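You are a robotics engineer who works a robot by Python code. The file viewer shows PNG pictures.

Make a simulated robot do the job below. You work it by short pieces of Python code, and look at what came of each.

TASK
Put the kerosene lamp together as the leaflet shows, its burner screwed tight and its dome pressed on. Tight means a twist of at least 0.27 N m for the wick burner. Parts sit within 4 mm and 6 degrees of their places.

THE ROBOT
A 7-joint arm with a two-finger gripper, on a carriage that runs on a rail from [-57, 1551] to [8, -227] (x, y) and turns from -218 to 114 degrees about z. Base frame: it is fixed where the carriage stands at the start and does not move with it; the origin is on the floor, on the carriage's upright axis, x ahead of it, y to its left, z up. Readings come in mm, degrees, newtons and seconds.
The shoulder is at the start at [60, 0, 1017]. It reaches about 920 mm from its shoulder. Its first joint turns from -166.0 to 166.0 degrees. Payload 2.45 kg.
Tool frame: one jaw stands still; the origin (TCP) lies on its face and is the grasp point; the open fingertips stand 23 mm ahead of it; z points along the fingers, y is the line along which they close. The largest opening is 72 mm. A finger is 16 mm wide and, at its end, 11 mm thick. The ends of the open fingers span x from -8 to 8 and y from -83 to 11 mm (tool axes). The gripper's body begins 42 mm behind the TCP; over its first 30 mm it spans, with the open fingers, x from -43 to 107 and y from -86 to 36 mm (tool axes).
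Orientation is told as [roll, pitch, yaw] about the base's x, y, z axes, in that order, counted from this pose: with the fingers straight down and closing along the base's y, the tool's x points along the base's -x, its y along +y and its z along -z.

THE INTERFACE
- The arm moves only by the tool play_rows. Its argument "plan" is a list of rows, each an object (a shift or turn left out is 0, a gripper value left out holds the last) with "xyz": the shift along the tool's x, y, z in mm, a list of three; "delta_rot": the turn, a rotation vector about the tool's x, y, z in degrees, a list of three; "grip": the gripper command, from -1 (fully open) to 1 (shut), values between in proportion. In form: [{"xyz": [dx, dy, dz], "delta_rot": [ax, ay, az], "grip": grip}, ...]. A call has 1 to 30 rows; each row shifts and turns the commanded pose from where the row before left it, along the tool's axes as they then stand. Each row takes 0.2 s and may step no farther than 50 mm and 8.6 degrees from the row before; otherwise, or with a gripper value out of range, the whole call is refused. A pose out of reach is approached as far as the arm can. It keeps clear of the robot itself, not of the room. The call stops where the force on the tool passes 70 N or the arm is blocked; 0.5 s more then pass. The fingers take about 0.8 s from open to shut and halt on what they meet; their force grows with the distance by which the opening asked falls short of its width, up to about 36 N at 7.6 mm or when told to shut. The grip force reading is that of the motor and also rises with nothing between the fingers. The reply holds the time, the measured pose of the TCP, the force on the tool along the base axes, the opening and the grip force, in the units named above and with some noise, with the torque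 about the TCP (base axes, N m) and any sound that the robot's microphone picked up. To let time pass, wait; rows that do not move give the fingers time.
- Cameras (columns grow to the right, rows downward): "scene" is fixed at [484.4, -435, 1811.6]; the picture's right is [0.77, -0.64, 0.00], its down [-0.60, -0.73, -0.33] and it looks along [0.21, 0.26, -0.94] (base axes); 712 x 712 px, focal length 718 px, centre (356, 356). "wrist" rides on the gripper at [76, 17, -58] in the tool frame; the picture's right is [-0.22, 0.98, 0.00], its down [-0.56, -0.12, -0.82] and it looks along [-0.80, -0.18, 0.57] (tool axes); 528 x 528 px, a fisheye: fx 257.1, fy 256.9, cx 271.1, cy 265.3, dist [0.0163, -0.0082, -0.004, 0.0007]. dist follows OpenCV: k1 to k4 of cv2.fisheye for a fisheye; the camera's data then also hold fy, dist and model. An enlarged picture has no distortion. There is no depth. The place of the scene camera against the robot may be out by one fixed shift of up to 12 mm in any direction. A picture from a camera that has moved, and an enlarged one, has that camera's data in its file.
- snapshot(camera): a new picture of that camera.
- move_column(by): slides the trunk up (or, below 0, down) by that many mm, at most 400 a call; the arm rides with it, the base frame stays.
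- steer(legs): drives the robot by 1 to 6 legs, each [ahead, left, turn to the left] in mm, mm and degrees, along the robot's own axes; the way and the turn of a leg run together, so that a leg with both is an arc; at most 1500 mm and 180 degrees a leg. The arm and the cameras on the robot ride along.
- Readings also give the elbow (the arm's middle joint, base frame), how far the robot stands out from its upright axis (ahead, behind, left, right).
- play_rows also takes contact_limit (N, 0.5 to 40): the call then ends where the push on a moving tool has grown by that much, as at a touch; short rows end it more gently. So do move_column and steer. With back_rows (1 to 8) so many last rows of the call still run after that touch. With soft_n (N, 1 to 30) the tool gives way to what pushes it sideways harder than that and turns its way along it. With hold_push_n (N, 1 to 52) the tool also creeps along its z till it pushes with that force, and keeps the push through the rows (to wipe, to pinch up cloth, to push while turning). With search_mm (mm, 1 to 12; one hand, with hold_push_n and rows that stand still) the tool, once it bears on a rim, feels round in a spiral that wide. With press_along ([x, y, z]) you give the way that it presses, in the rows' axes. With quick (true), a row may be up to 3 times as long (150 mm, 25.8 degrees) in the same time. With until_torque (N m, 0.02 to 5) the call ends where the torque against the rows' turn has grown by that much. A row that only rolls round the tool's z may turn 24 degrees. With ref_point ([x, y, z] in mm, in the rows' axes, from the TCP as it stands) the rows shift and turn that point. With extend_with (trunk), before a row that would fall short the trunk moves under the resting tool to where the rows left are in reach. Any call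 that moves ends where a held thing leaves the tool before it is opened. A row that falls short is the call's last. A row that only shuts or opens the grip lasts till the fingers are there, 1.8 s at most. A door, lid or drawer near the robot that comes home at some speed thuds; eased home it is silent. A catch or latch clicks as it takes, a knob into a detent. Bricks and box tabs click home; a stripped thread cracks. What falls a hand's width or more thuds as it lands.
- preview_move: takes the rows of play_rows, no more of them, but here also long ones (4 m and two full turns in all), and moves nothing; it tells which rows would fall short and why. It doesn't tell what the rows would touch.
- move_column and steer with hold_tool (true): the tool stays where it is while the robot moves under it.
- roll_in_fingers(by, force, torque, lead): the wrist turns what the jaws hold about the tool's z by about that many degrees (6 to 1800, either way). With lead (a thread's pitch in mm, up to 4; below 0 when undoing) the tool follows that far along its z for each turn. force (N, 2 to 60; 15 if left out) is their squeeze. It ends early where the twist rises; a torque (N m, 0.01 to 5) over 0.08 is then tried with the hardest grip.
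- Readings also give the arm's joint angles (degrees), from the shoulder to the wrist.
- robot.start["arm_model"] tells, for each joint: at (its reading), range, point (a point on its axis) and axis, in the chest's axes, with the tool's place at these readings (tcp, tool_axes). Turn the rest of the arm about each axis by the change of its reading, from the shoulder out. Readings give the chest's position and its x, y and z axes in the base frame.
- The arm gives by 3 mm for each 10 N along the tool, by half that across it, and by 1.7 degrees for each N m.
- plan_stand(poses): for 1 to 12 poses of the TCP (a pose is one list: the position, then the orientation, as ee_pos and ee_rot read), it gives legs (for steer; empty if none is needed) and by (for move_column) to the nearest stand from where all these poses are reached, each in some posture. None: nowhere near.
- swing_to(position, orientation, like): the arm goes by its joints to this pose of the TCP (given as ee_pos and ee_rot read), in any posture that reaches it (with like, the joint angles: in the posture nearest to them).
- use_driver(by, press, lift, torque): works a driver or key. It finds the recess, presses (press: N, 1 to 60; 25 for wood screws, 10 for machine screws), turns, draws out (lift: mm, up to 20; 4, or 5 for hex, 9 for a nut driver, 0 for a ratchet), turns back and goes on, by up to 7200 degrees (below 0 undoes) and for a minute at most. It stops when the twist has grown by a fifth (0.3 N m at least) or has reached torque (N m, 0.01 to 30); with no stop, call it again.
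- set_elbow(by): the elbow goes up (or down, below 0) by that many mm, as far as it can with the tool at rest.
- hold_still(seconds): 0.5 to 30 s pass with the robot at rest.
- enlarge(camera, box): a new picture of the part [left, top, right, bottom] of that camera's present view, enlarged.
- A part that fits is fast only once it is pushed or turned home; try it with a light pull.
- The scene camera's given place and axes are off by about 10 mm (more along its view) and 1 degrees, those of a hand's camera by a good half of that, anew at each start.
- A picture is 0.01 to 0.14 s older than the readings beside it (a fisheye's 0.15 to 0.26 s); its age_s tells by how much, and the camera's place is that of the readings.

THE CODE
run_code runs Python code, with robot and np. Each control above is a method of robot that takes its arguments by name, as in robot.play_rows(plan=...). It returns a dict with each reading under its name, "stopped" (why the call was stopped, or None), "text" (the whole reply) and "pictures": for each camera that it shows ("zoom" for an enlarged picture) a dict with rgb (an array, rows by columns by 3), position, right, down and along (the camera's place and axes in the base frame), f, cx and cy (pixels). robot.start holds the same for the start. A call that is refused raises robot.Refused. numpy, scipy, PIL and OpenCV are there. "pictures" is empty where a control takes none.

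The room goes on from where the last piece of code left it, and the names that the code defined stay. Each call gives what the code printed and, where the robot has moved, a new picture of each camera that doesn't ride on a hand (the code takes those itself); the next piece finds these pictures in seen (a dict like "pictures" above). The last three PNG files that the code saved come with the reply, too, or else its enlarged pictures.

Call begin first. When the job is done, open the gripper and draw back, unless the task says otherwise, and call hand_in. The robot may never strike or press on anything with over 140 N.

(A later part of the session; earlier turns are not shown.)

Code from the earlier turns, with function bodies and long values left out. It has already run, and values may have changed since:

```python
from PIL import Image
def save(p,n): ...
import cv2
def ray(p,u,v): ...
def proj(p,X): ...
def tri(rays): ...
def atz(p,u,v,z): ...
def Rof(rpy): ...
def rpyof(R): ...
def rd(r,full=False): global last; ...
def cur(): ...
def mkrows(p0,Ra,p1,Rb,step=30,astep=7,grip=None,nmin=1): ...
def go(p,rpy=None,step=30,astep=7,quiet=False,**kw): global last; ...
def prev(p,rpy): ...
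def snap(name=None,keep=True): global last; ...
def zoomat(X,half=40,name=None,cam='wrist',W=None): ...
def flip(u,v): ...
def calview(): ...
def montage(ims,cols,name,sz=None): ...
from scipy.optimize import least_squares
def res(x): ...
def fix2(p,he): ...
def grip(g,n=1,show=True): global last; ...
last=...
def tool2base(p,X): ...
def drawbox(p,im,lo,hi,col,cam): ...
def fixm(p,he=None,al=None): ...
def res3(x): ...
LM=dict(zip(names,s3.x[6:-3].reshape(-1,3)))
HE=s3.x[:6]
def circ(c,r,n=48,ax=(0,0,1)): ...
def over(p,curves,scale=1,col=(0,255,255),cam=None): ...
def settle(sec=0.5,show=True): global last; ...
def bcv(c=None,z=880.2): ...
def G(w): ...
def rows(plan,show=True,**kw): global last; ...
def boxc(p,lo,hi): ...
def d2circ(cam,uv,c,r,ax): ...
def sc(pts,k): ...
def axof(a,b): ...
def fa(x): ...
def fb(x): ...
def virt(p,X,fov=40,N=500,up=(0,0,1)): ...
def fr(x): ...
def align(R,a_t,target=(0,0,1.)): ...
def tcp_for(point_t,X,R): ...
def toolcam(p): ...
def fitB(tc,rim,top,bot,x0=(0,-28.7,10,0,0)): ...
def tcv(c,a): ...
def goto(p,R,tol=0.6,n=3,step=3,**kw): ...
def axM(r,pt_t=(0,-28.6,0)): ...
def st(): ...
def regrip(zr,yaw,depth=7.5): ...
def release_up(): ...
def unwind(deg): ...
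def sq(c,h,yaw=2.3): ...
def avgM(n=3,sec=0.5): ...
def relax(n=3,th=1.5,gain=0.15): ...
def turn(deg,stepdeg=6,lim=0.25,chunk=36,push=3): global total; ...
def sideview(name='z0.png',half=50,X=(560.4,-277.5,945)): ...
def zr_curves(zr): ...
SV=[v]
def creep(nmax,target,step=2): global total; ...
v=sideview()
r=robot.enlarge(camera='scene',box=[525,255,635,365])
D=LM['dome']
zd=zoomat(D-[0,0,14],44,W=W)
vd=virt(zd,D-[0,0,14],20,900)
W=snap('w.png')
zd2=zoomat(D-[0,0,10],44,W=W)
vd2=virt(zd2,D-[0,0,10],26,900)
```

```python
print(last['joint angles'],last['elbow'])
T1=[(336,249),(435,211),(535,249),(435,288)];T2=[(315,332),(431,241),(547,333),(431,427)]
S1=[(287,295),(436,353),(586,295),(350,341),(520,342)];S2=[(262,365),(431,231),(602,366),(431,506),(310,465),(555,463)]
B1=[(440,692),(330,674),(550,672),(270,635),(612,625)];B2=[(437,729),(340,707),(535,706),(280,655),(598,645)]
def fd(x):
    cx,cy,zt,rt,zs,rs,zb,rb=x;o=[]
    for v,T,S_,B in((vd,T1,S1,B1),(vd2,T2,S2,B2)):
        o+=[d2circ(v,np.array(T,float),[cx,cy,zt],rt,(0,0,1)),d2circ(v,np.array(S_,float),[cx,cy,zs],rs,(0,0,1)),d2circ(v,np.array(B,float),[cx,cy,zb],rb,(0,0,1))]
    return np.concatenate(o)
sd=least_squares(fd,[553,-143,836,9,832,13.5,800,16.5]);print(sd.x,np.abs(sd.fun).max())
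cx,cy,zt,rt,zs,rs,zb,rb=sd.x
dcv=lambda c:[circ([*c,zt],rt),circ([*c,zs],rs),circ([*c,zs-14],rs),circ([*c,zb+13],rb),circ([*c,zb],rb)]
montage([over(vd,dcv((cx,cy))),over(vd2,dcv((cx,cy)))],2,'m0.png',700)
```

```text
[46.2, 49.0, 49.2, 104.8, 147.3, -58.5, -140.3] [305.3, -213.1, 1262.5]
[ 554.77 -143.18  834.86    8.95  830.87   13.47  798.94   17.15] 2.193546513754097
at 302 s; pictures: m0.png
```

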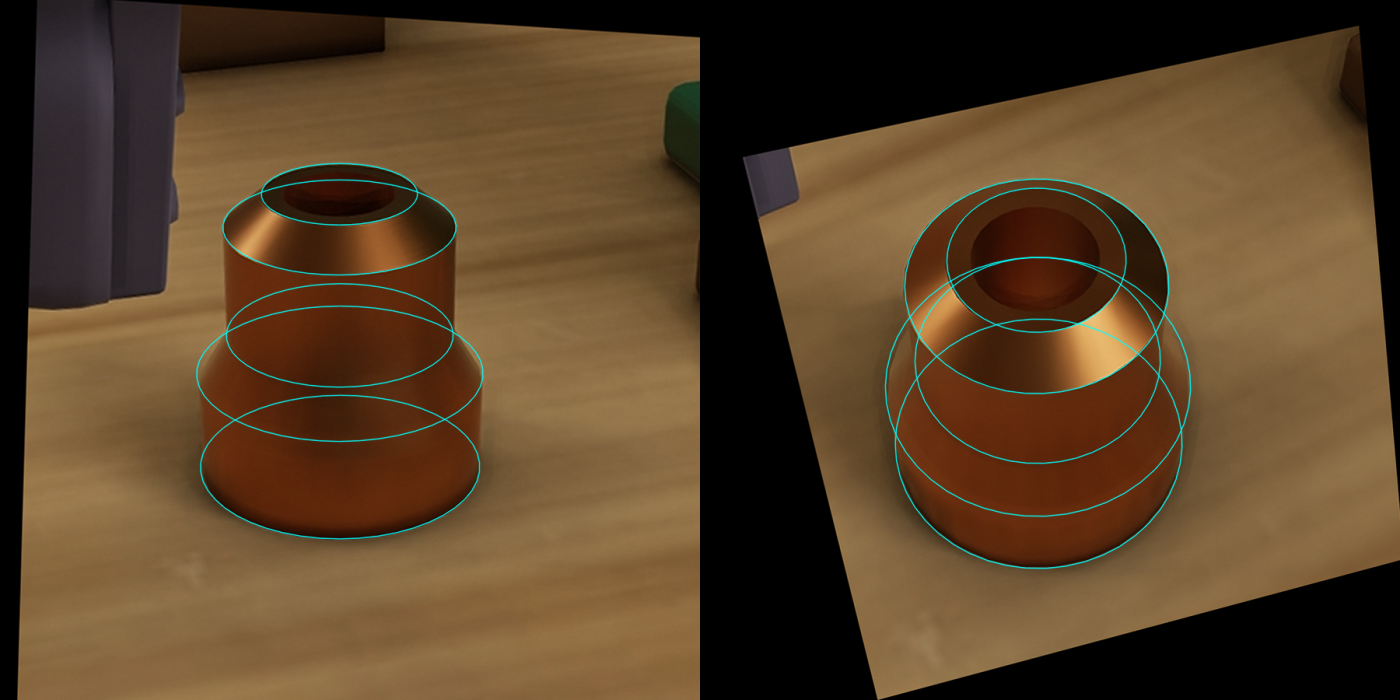

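```python
go([540,-110,1000],[0,0,3],step=25); go([470,-120,1130],[0,0,3],step=30)
try:
    r=robot.swing_to(position=[470,-120,1130],orientation=[0,0,-40],like=[10,20,0,95,0,65,-10]); rd(r); print(r['joint angles'],r['elbow'])
except robot.Refused as e: print(e)
```

```text
t 303.3 pos [542.9, -110.0, 1002.4] rot [0.1, 0.5, 3.5] F [-0.5, -0.2, -0.9] M [0.01, 0.02, 0.03] w 45.2 gf 0.1 stop None
t 304.7 pos [478.2, -120.6, 1115.6] rot [0.1, -0.5, 2.6] F [-0.8, -0.2, -0.5] M [-0.02, 0.0, -0.01] w 45.2 gf 0.1 stop None
t 315.1 pos [469.8, -121.0, 1130.2] rot [0.2, 0.1, -39.9] F [-0.4, 0.4, -0.3] M [0.0, -0.03, 0.01] w 45.2 gf 0.2 stop None
[4.7, 11.3, -13.8, 102.9, -18.9, 78.1, -1.7] [174.8, -17.2, 1409.1]
at 315 s; pictures: scene
```

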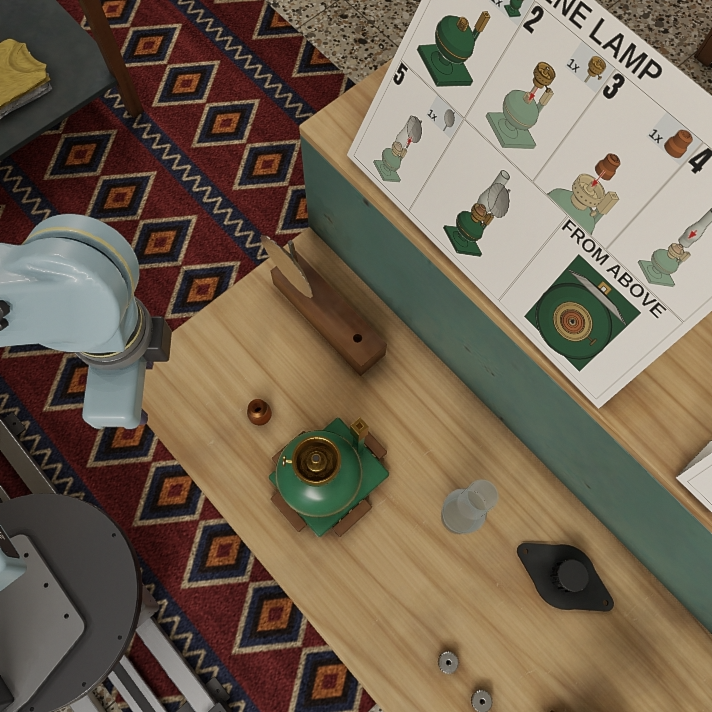

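```python
Rd=Rof([0,0,-87])
go([560,-230,1080],[0,0,-70],step=25); go(tcp_for(np.array([0,-20,0]),[560,-277,1015],Rd),Rd,step=15); settle()
W=snap('w.png'); zb1=zoomat([560,-277,960],70,W=W); vb1=virt(zb1,[560,-277.3,960],36,900); save(vb1,'z0.png')
go(tcp_for(np.array([0,-20,0]),[560,-330,1060],Rd),Rd,step=15); settle()
W=snap(); zb2=zoomat([560,-277,960],60,W=W); vb2=virt(zb2,[560,-277.3,960],28,900); save(vb2,'z1.png')
```

```text
t 317.0 pos [559.2, -227.7, 1080.9] rot [0.0, -0.2, -70.0] F [0.4, 0.0, -0.1] M [0.0, -0.01, 0.0] w 45.2 gf 0.0 stop None
t 318.6 pos [581.5, -276.0, 1014.9] rot [-0.2, 0.0, -87.2] F [-0.4, 0.1, 0.5] M [0.0, 0.0, 0.02] w 45.2 gf 0.1 stop None
  settled [582.4, -276.6, 1015.2] [-0.2, 0.0, -87.1] Fm [-0.37, -0.02, -0.12] M [0.0, -0.01, -0.01] w 45.2 gf 0.1
t 320.4 pos [577.9, -330.3, 1058.7] rot [-0.2, 0.0, -87.2] F [-0.5, 0.6, -0.1] M [-0.01, -0.05, -0.02] w 45.2 gf 0.0 stop None
  settled [578.0, -330.1, 1058.4] [-0.2, 0.0, -87.1] Fm [0.05, 0.13, 0.08] M [-0.03, -0.01, -0.01] w 45.2 gf 0.0
at 321 s; pictures: scene, w.png, z0.png, z1.png
```

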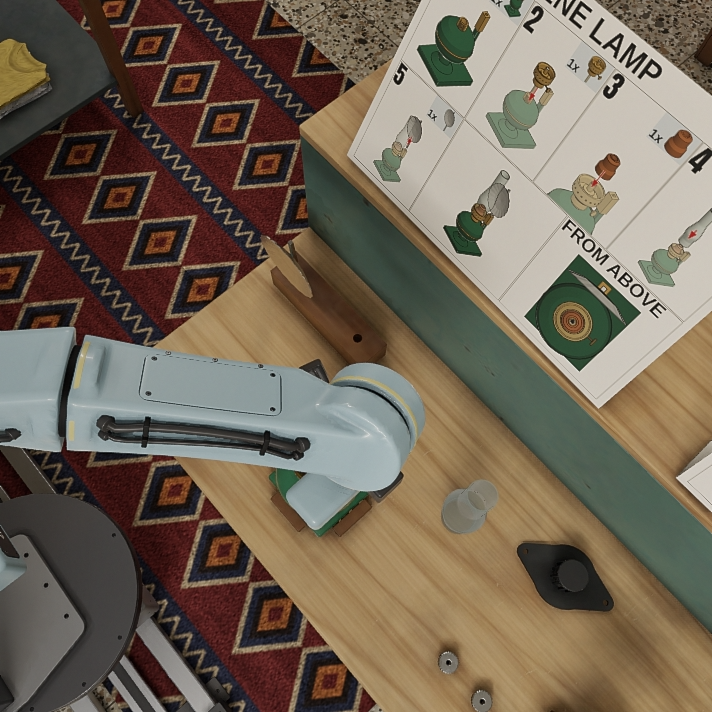

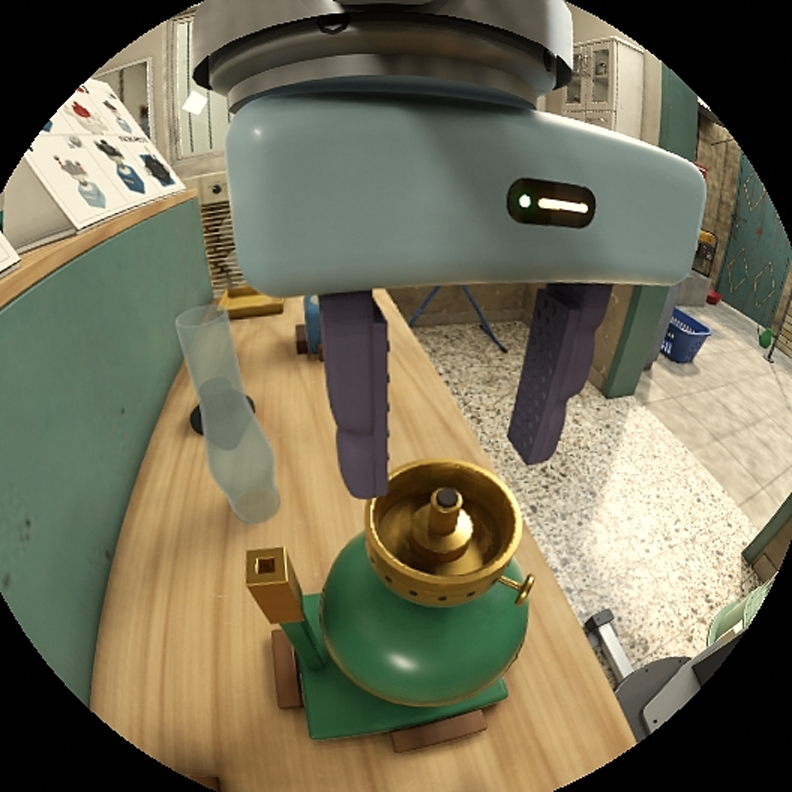

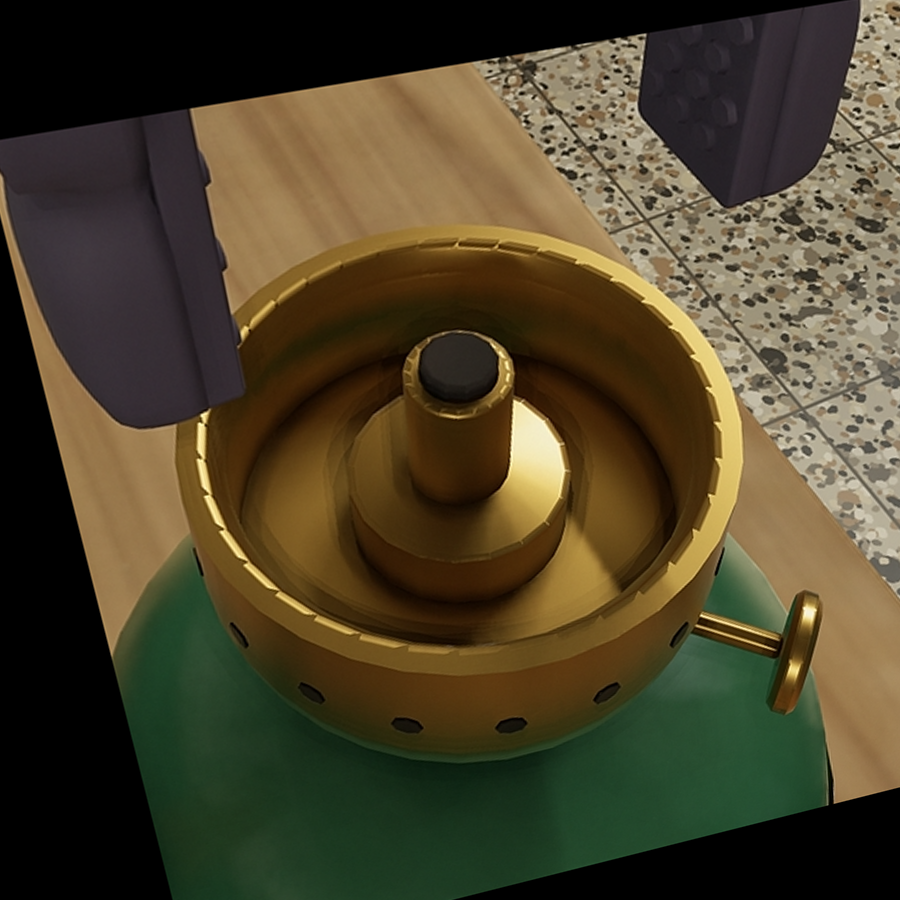

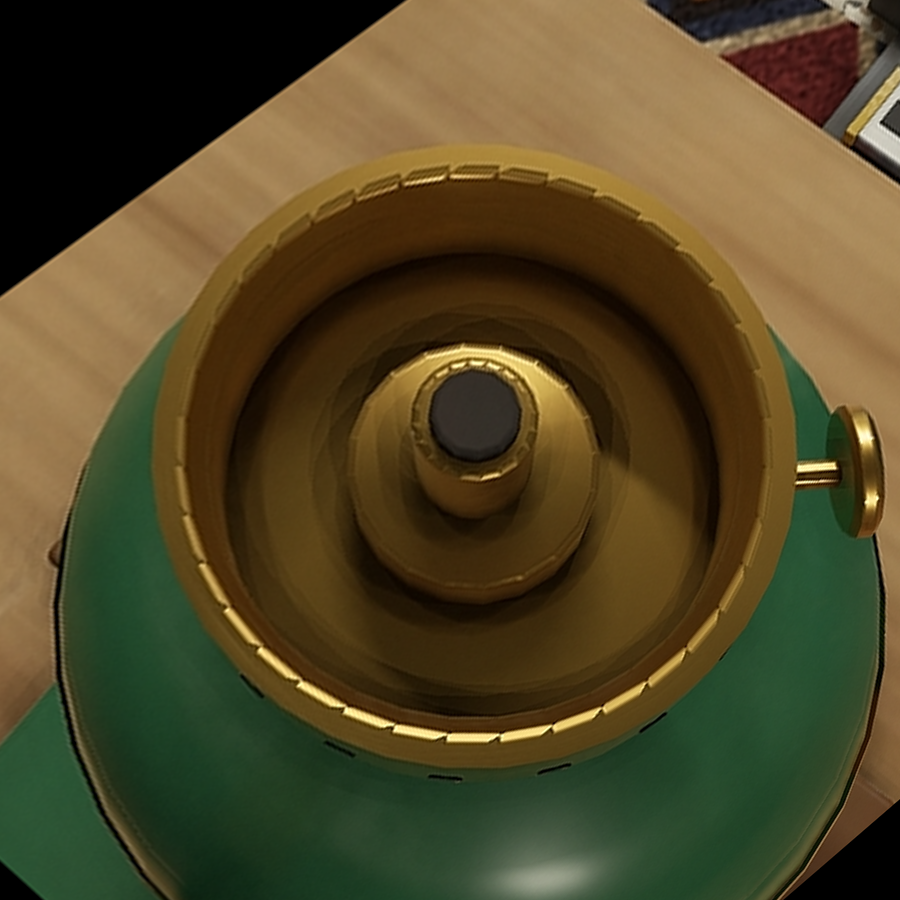

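```python
P1=dict(rim=[(176,450),(460,225),(743,440),(300,643),(460,673),(620,628),(620,263),(300,268)],boss=[(350,480),(570,478),(460,562),(390,545),(535,540),(385,407),(535,407)],bb=[(460,602),(400,589),(520,585),(365,556),(553,555)],fl=[(241,505),(677,505),(300,402),(620,402),(270,572),(650,575)],top=(458,361))
P2=dict(rim=[(153,455),(475,143),(797,455),(475,769),(250,676),(700,673),(250,231),(700,235)],boss=[(350,467),(600,467),(475,344),(475,591)],bb=[(475,603),(420,591),(530,591)],fl=[(227,480),(720,480),(470,253),(300,315),(640,315)],top=(475,411))
def fbz(x):
    cx,cy,zr,rr,zb,rb,zf,rf,zw=x;o=[]
    for v,P in((vb1,P1),(vb2,P2)):
        for k,z,r in(('rim',zr,rr),('boss',zb,rb),('bb',zf,rb),('fl',zf,rf)): o.append(d2circ(v,np.array(P[k],float),[cx,cy,z],r,(0,0,1)))
        o.append(proj(v,[cx,cy,zw])-P['top'])
    o.append([(zr-965.5)*10])
    return np.concatenate(o)
sg=least_squares(fbz,[560,-277,965.5,28.7,955,12,947,24.5,975]);print(sg.x,np.abs(sg.fun).max())
```

```text
[ 559.51 -275.16  966.49   28.75  958.77   12.01  952.38   23.55  976.61] 13.566014142525146
at 321 s; pictures: none, as the robot has not moved
```

```python
Dc=np.array([554.8,-143.2,835.0])
go(tcp_for(np.array([0,-20,0]),[555,-150,1050],Rd),Rd,step=25)
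go(tcp_for(np.array([0,-20,0]),Dc+[0,0,45],Rd),Rd,step=20); settle()
W=snap('w.png'); z1=zoomat(Dc-[0,0,10],50,W=W)
Image.fromarray(over(z1,dcv(Dc[:2]),2,cam=fix2(z1,HE))).save('z0.png'); print(last['joint angles'])
```

```text
t 322.8 pos [576.0, -146.1, 1054.3] rot [0.3, 0.1, -87.1] F [0.5, 1.0, 0.3] M [-0.01, 0.0, 0.01] w 45.2 gf 0.1 stop None
t 325.0 pos [572.7, -145.8, 875.8] rot [-0.1, -0.2, -86.9] F [-0.3, 0.3, 0.7] M [-0.02, 0.01, 0.02] w 45.2 gf 0.1 stop None
  settled [572.7, -145.7, 876.0] [-0.1, -0.2, -86.9] Fm [0.23, -0.15, 0.26] M [0.02, 0.01, 0.0] w 45.2 gf 0.1
[2.7, 44.4, -19.6, 99.0, 8.7, 46.8, 41.5]
at 325 s; pictures: scene, w.png, z0.png
```

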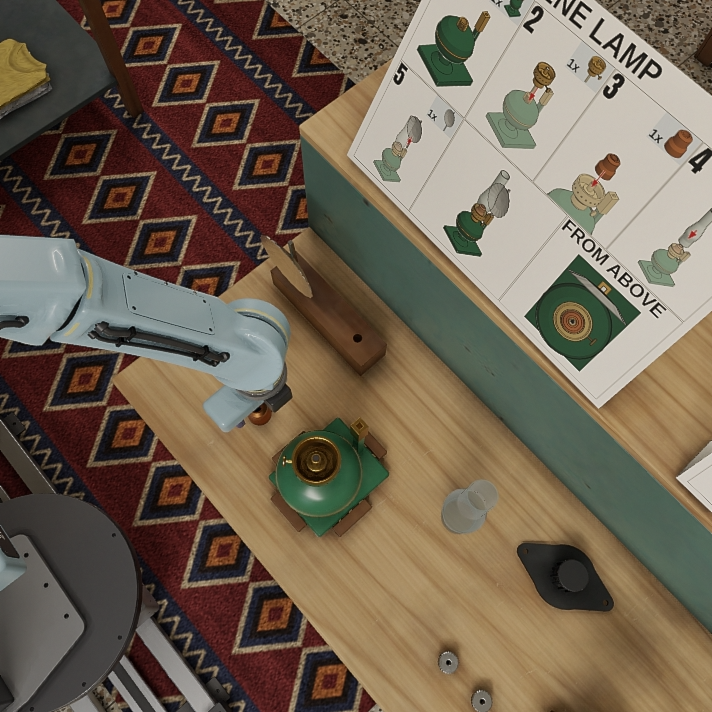

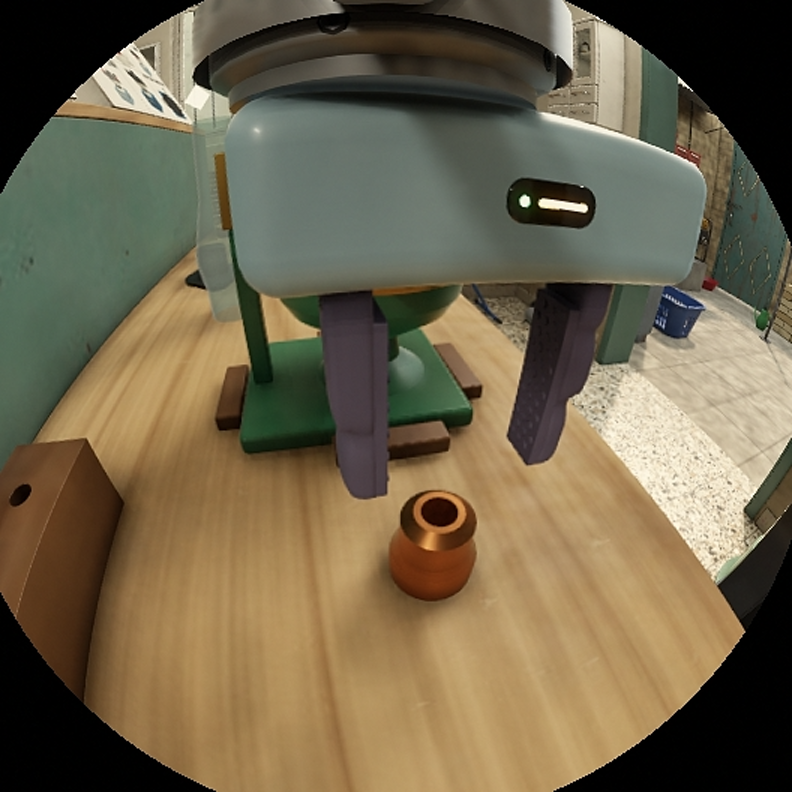

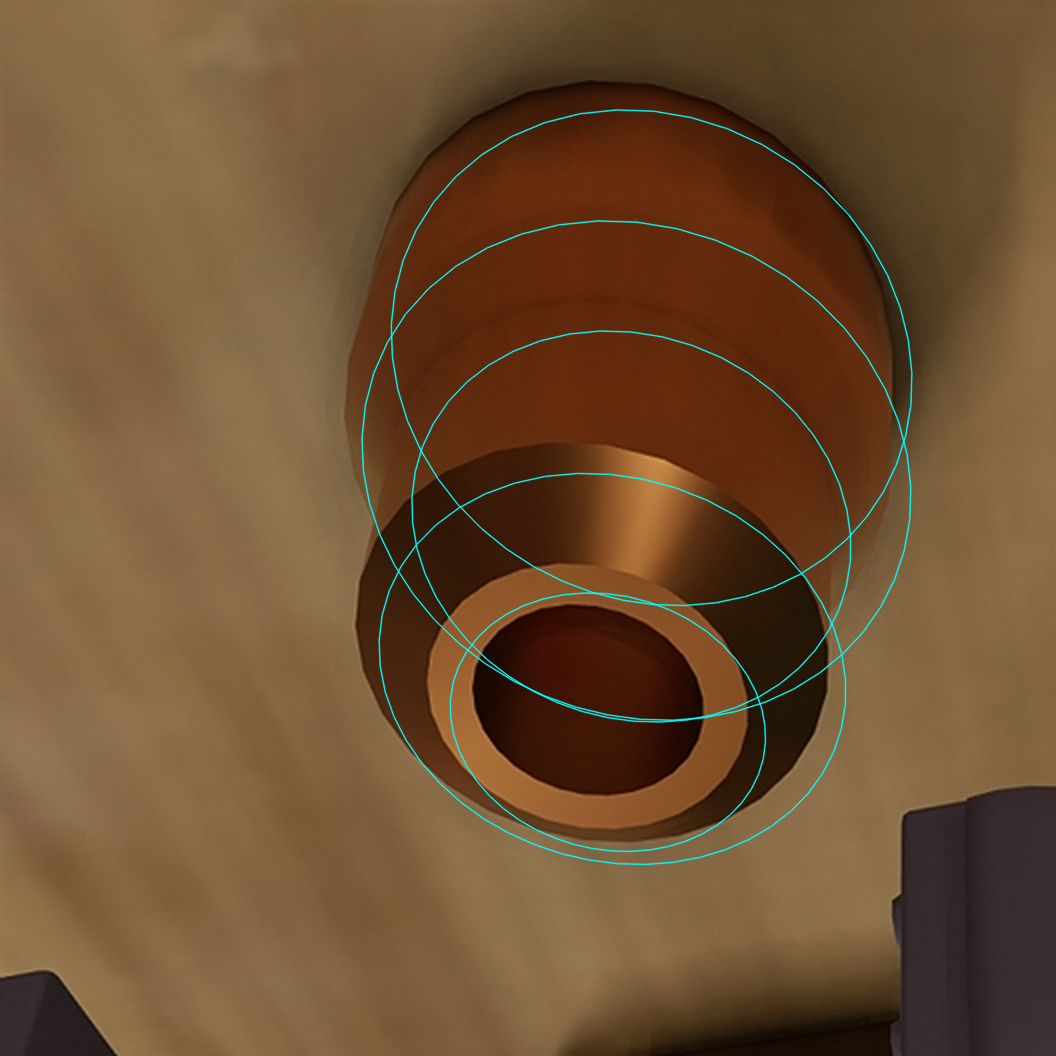

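```python
Dc=atz(fix2(z1,HE),*sc((588,696),2),835); print(Dc)
go(tcp_for(np.array([0,-18,0]),Dc+[0,0,8],Rd),Rd,step=5,contact_limit=3); settle()
W=snap(); z1=zoomat(Dc-[0,0,12],60,W=W)
Image.fromarray(over(z1,dcv(Dc[:2]),2,cam=fix2(z1,HE))).save('z0.png'); p,R=cur(); print(R.T@(Dc-p))
```

```text
[ 554.34 -140.71  835.  ]
t 327.3 pos [572.4, -140.4, 843.4] rot [0.2, 0.2, -87.0] F [0.0, 0.2, 0.0] M [0.01, -0.02, 0.02] w 45.2 gf 0.1 stop None
  settled [572.5, -140.4, 843.7] [0.2, 0.2, -87.0] Fm [0.11, -0.4, 0.07] M [-0.01, -0.02, 0.01] w 45.2 gf 0.1
[  0.61 -18.18   8.64]
at 328 s; pictures: scene, z0.png
```

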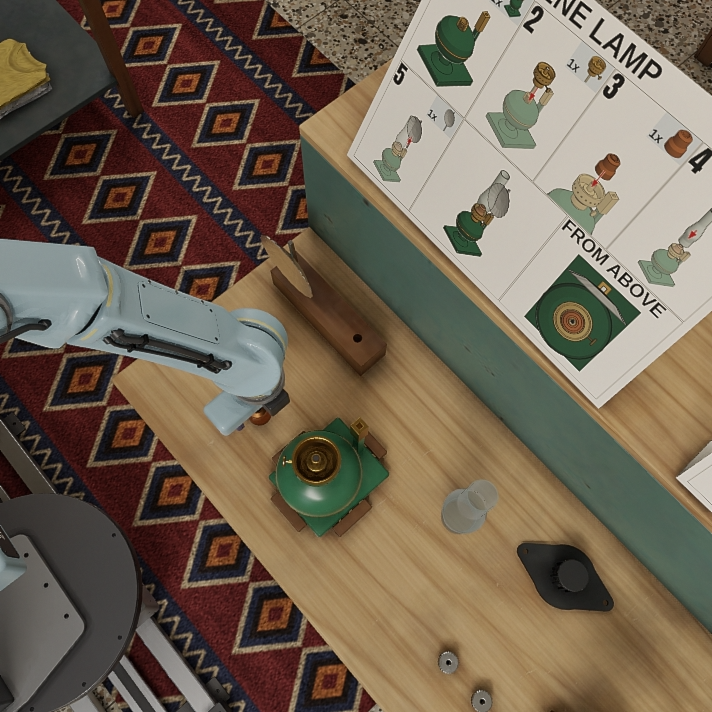

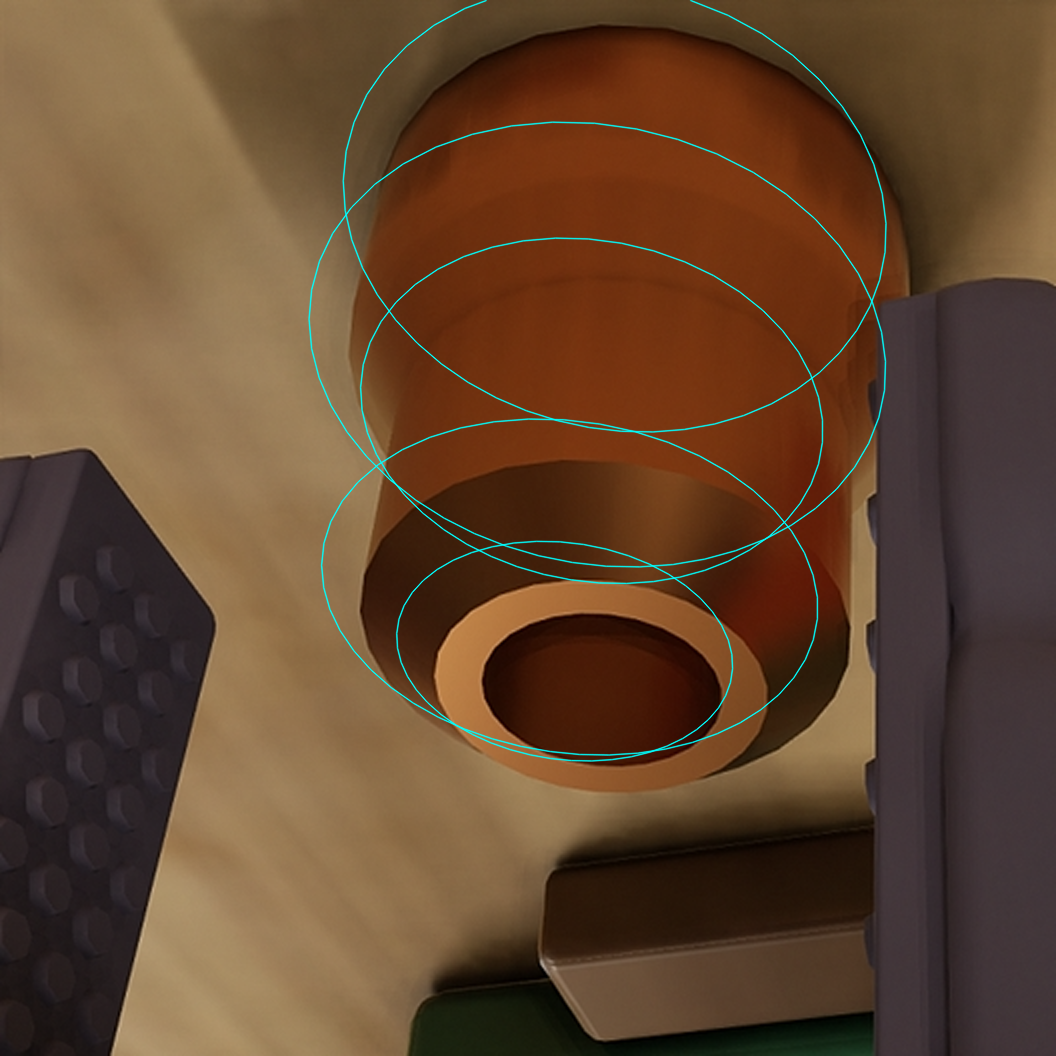

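```python
def fitD(tc,T,S_,B,x0=(0,-16,8),tilt=False):
    def f(x):
        c=x[:3];ax=-axof(*x[3:5]);o=[d2circ(tc,T,c,8.95,ax),d2circ(tc,S_,c-4*ax,13.47,ax)]
        if B is not None:o.append(d2circ(tc,B,c-35.9*ax,17.15,ax))
        o.append(x[3:5]*(50 if tilt else 5000))
        return np.concatenate(o)
    s=least_squares(f,[*x0,0,0]);print(s.x[:3],np.degrees(s.x[3:]),np.abs(s.fun).max());return s.x[:3],-axof(*s.x[3:5])
c,a=fitD(toolcam(z1),sc([(435,675),(601,582),(768,695),(605,792)],2),sc([(361,605),(570,460),(850,640),(420,502),(740,505),(810,730),(400,690)],2),sc([(610,25),(480,63),(760,60),(400,133),(860,135)],2))
```

```text
[ -2.27 -17.11   8.4 ] [-0. -0.] 1.984735528249216
at 328 s; pictures: none, as the robot has not moved
```

```python
rows([{'xyz':[-1.1,-1.5,0.6]},{'xyz':[-1.1,-1.5,0.6]}]); settle()
rows([{'grip':G(33)}],show=False); rows([{'grip':G(24)}]); rows([{'grip':1}]); settle(1)
W=snap(); z1=zoomat(tool2base(W,[0,-13.5,20]),60,W=W)
def dtc(c,a): return [circ(c,8.95,ax=a),circ(c-4*a,13.47,ax=a),circ(c-35.9*a,17.15,ax=a)]
Image.fromarray(over(z1,dtc(np.array([0,-13.3,7.2]),np.array([0,0,-1.])),2,cam=toolcam(z1))).save('z0.png')
```

```text
t 328.4 pos [569.4, -142.4, 842.8] rot [0.2, 0.2, -87.0] F [-0.1, 0.2, -0.7] M [0.01, -0.01, 0.01] w 45.2 gf 0.1 stop None
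  settled [569.3, -142.2, 842.8] [0.2, 0.2, -87.0] Fm [-0.18, 0.15, 0.02] M [-0.02, 0.02, 0.01] w 45.2 gf 0.0
t 330.3 pos [569.3, -142.2, 842.7] rot [0.2, 0.2, -87.0] F [0.8, -0.9, -0.2] M [-0.02, -0.02, -0.02] w 26.5 gf 10.2 stop None
t 330.9 pos [569.3, -142.2, 842.6] rot [0.2, 0.2, -87.0] F [0.4, 0.3, -0.9] M [0.01, 0.0, 0.02] w 25.3 gf 34.6 stop None
  settled [569.3, -142.2, 842.6] [0.2, 0.2, -87.0] Fm [-0.02, 0.25, 0.03] M [-0.03, -0.02, -0.02] w 25.3 gf 34.5
at 332 s; pictures: scene, z0.png
```

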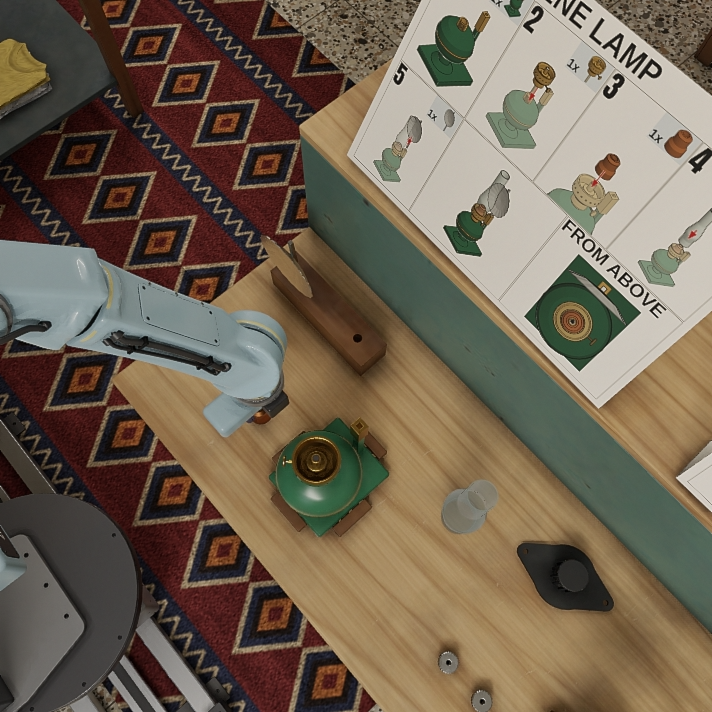

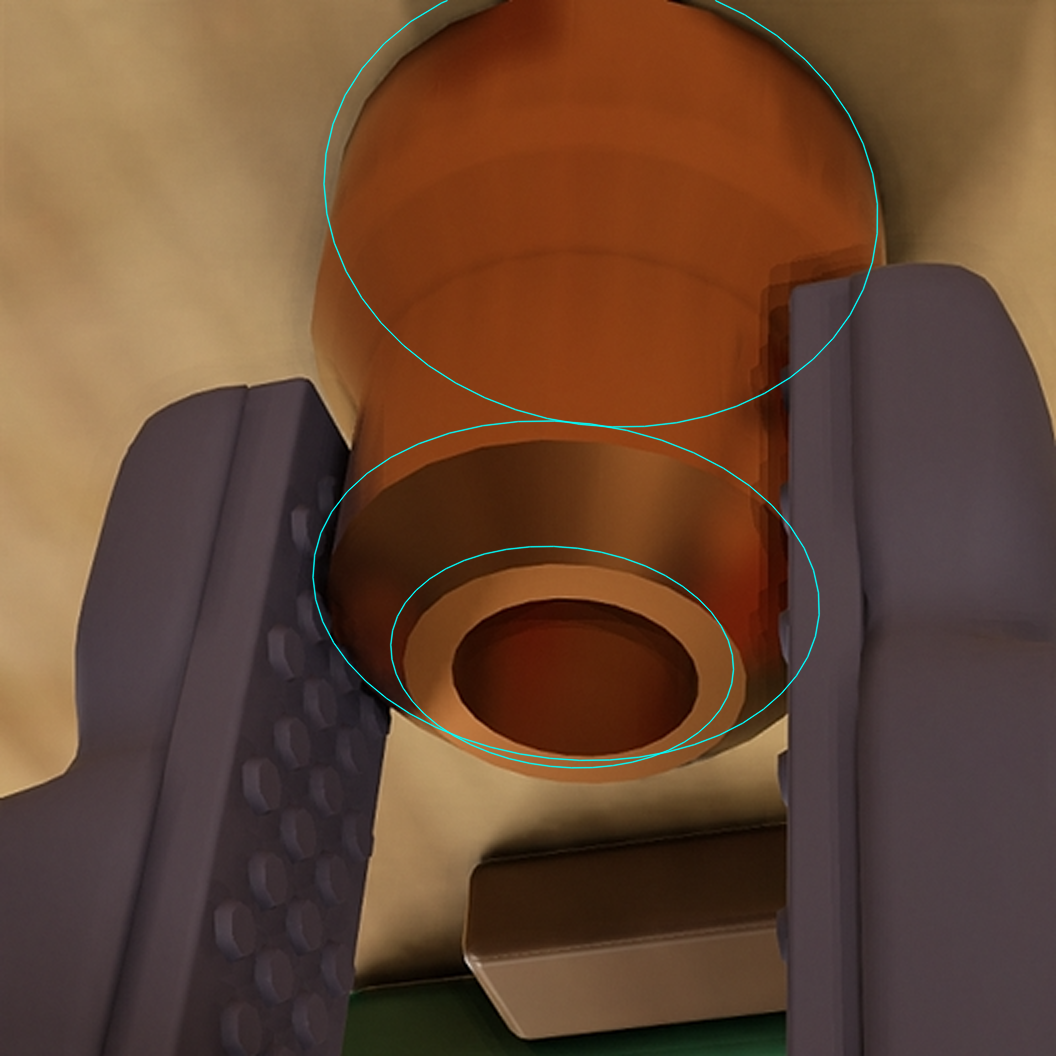

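```python
p,R=cur()
go(p+[0,0,10],R,step=5); settle()
if last['gripper_force']>25:
    go(p+[0,0,200],Rd,step=25); 
    go(tcp_for(np.array([-0.7,-12.8,42.8]),[560,-277,990],Rd),Rd,step=20); settle()
W=snap('w.png'); z1=zoomat(tool2base(W,[0,-13.5,45]),75,W=W)
Image.fromarray(cv2.resize(z1['rgb'],None,fx=2,fy=2,interpolation=cv2.INTER_CUBIC)).save('z0.png')
```

```text
t 332.6 pos [570.2, -141.6, 851.2] rot [0.2, 0.2, -87.0] F [0.2, 0.1, -1.0] M [0.01, -0.02, 0.01] w 25.3 gf 34.5 stop None
  settled [570.2, -141.6, 851.0] [0.2, 0.2, -87.0] Fm [0.26, 0.01, -0.34] M [0.01, 0.0, 0.04] w 25.3 gf 34.2
t 335.2 pos [570.0, -140.5, 1042.7] rot [0.0, -0.3, -87.0] F [0.7, -0.2, -0.2] M [0.0, -0.03, 0.01] w 25.3 gf 34.7 stop None
t 337.1 pos [571.1, -277.1, 1034.7] rot [0.1, -0.2, -87.0] F [-1.0, 0.6, -0.5] M [0.02, 0.01, -0.03] w 25.3 gf 34.4 stop None
  settled [571.1, -277.0, 1034.8] [0.1, -0.3, -87.0] Fm [0.27, -0.26, -0.22] M [0.0, 0.0, 0.01] w 25.3 gf 34.4
at 338 s; pictures: scene, w.png, z0.png
```

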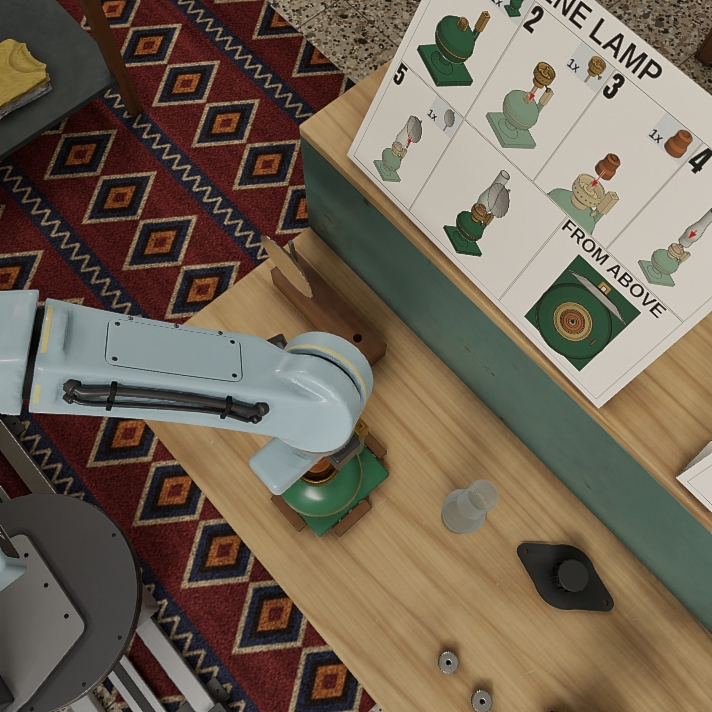

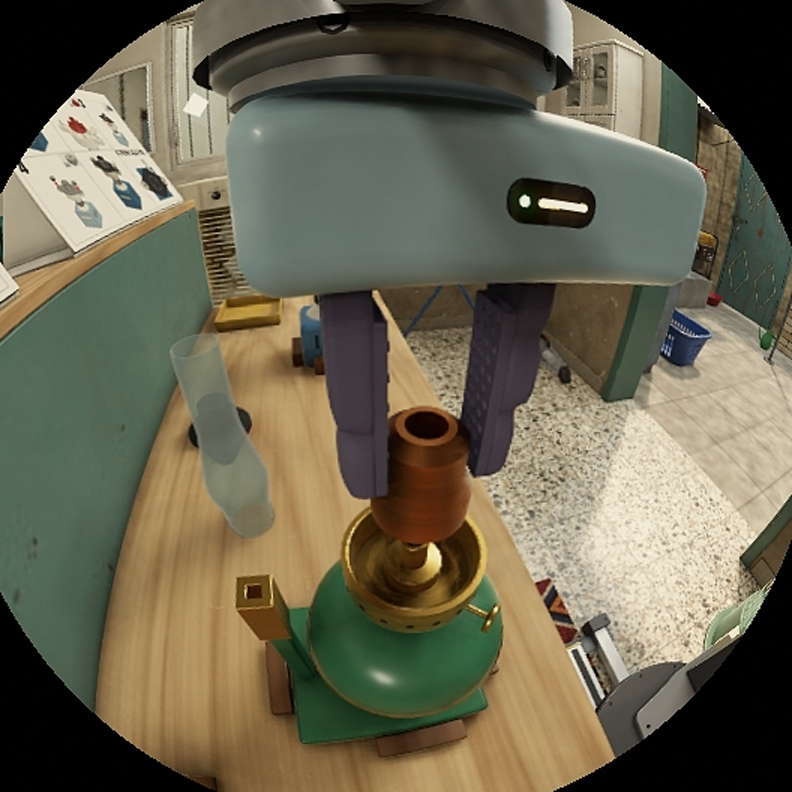

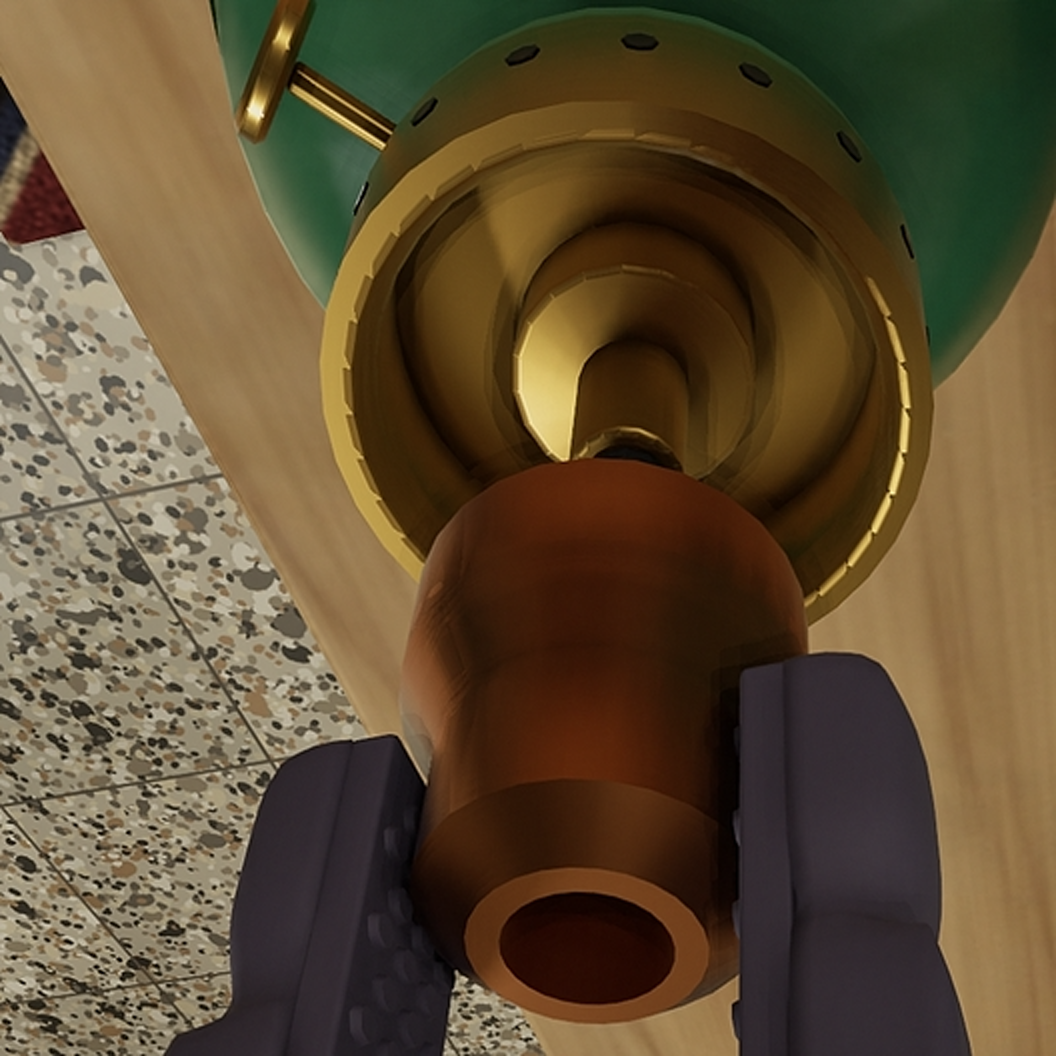

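```python
tc=toolcam(z1)
Dt_c,Dt_a=fitD(tc,sc([(465,935),(587,868),(709,952),(590,1023)],2),sc([(414,880),(460,815),(585,779),(700,812),(690,1000)],2),sc([(610,459),(510,475),(710,484),(440,535),(780,550)],2),(0,-13,7),tilt=True)
def fitG(tc,rim,boss=None,x0=None):
    p,R=cur(); ax=R.T@[0,0,1.]; c0=R.T@(np.array([560,-277,965.8])-p)
    def f(x):
        o=[d2circ(tc,rim,x,28.75,ax),[(x-c0)@ax*1.0]]
        if boss is not None:o.append(d2circ(tc,boss,x-7.7*ax,12,ax))
        return np.concatenate(o)
    s=least_squares(f,c0);print('gallery in tool',s.x,'expected',c0,np.abs(s.fun).max());return s.x,ax
g,gax=fitG(tc,sc([(321,370),(340,480),(400,570),(934,420),(910,520),(840,600),(345,260),(420,160),(600,101),(760,135),(880,240)],2),sc([(514,365),(625,265),(753,380),(540,440)],2))
bot=Dt_c-35.9*Dt_a; d=g-bot; print('dome bottom',bot,'offset',d-(d@gax)*gax,'height',d@gax)
```

```text
[ -1.76 -13.03   7.5 ] [ 0.45 -0.15] 1.6751794885769227
gallery in tool [  2.66 -11.61  67.48] expected [  0.94 -11.21  68.98] 3.0489224568458186
dome bottom [ -1.47 -13.13  43.39] offset [ 4.    1.56 -0.02] height -24.10829438957148
at 338 s; pictures: none, as the robot has not moved
```

```python
rows([{'xyz':[1.75,0.7,1]},{'xyz':[1.75,0.7,1]}]); rows([{'xyz':[0,0,4]}]*6,contact_limit=3); settle()
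W=snap(); z1=zoomat(tool2base(W,[0,-13.5,36]),75,W=W)
Image.fromarray(cv2.resize(z1['rgb'],None,fx=2,fy=2,interpolation=cv2.INTER_CUBIC)).save('z0.png')
```

```text
t 338.4 pos [572.5, -272.8, 1032.7] rot [0.0, 0.5, -86.9] F [0.6, -0.3, -1.0] M [0.02, -0.02, 0.02] w 25.3 gf 34.6 stop None
t 340.1 pos [574.8, -273.8, 1007.6] rot [0.1, 0.1, -86.8] F [0.4, 0.5, -0.7] M [0.01, -0.02, 0.03] w 25.3 gf 34.4 stop None
  settled [574.8, -273.7, 1007.5] [-0.1, 0.2, -86.8] Fm [-0.25, 0.59, -0.31] M [0.0, 0.02, -0.02] w 25.3 gf 34.5
at 341 s; pictures: scene, z0.png
```

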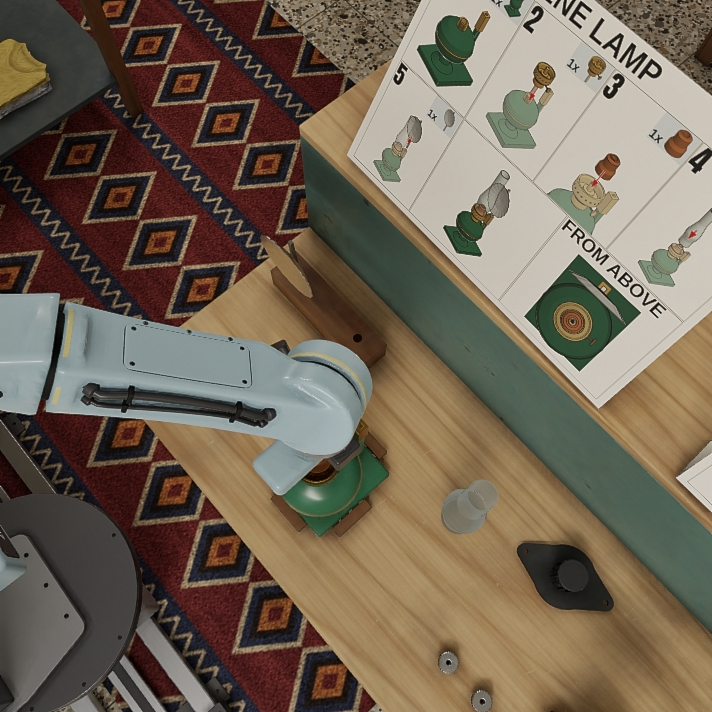

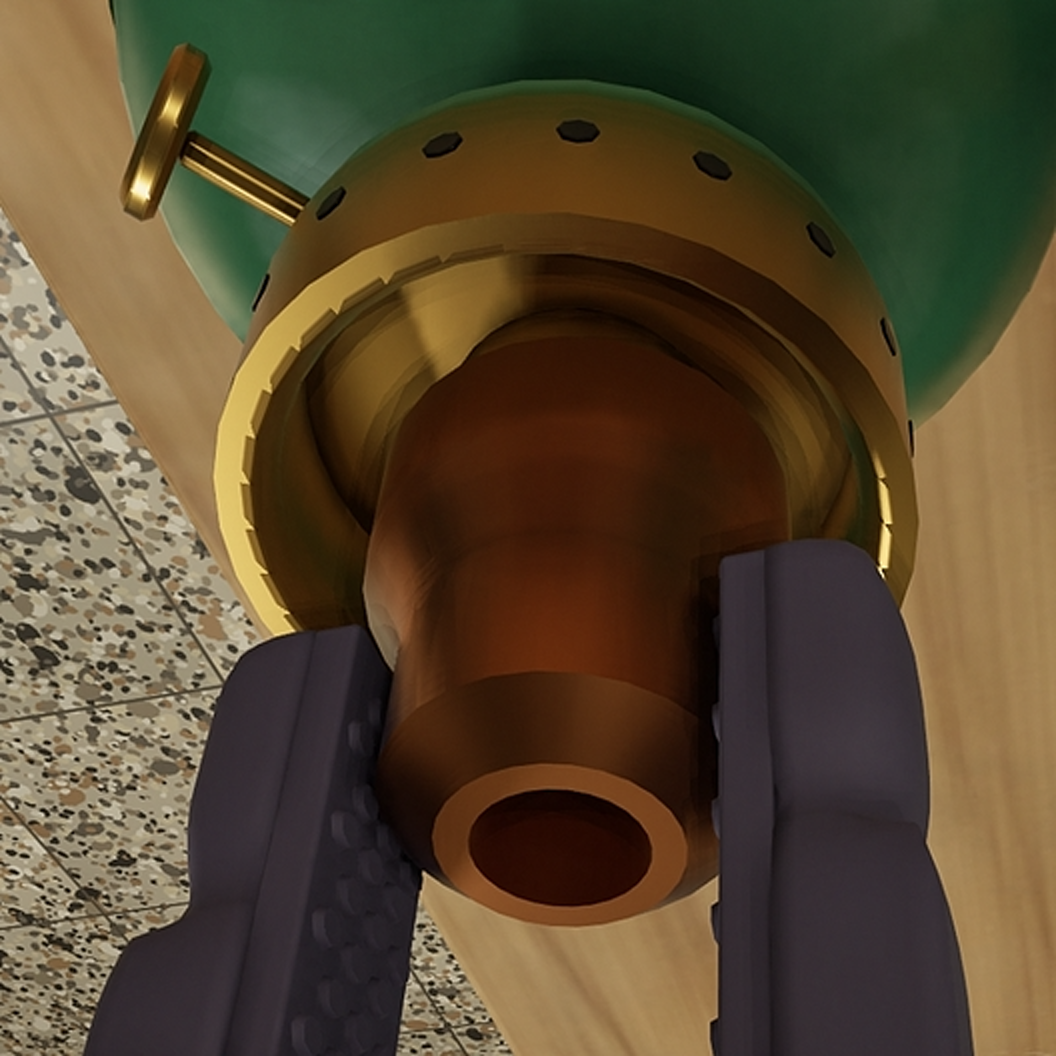

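```python
tc=toolcam(z1)
g,gax=fitG(tc,sc([(214,480),(230,570),(262,630),(917,520),(903,600),(235,375),(300,288),(400,232),(550,212),(700,245),(820,320),(890,420)],2))
d=g-bot; print('offset',d-(d@gax)*gax,'height',d@gax)
```

```text
gallery in tool [ -1.1  -14.51  39.66] expected [ -2.61 -14.89  41.72] 2.0620742266359082
offset [ 0.36 -1.38  0.  ] height 3.7382472572797054
at 341 s; pictures: none, as the robot has not moved
```

```python
rows([{'xyz':[-0.1,-0.75,0.5]},{'xyz':[-0.1,-0.75,0.5]}]); settle()
r=rows([{'xyz':[0,0,1]}]*14,contact_limit=4); settle()
W=snap(); z1=zoomat(tool2base(W,[0,-13.5,33]),75,W=W)
Image.fromarray(cv2.resize(z1['rgb'],None,fx=2,fy=2,interpolation=cv2.INTER_CUBIC)).save('z0.png')
```

```text
t 341.0 pos [572.8, -274.0, 1007.6] rot [0.1, 0.3, -86.8] F [-0.4, -0.1, 0.3] M [0.0, 0.0, 0.0] w 25.3 gf 33.9 stop None
  settled [572.8, -274.0, 1007.6] [0.1, 0.2, -87.0] Fm [0.28, 0.28, 0.21] M [0.01, -0.03, 0.04] w 25.3 gf 34.9
t 344.3 pos [573.1, -275.0, 998.4] rot [0.0, 0.2, -86.9] F [-0.1, -0.8, -0.2] M [-0.01, -0.04, 0.01] w 25.3 gf 34.6 stop stopped in row 11: the force on the tool changed by as much as was asked; the commanded pose now lies on the row's line, as far along as the tool got
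  settled [573.0, -274.8, 998.4] [-0.1, 0.0, -86.9] Fm [0.41, -2.06, -0.34] M [-0.13, -0.03, 0.0] w 25.3 gf 34.5
at 345 s; pictures: scene, z0.png
```

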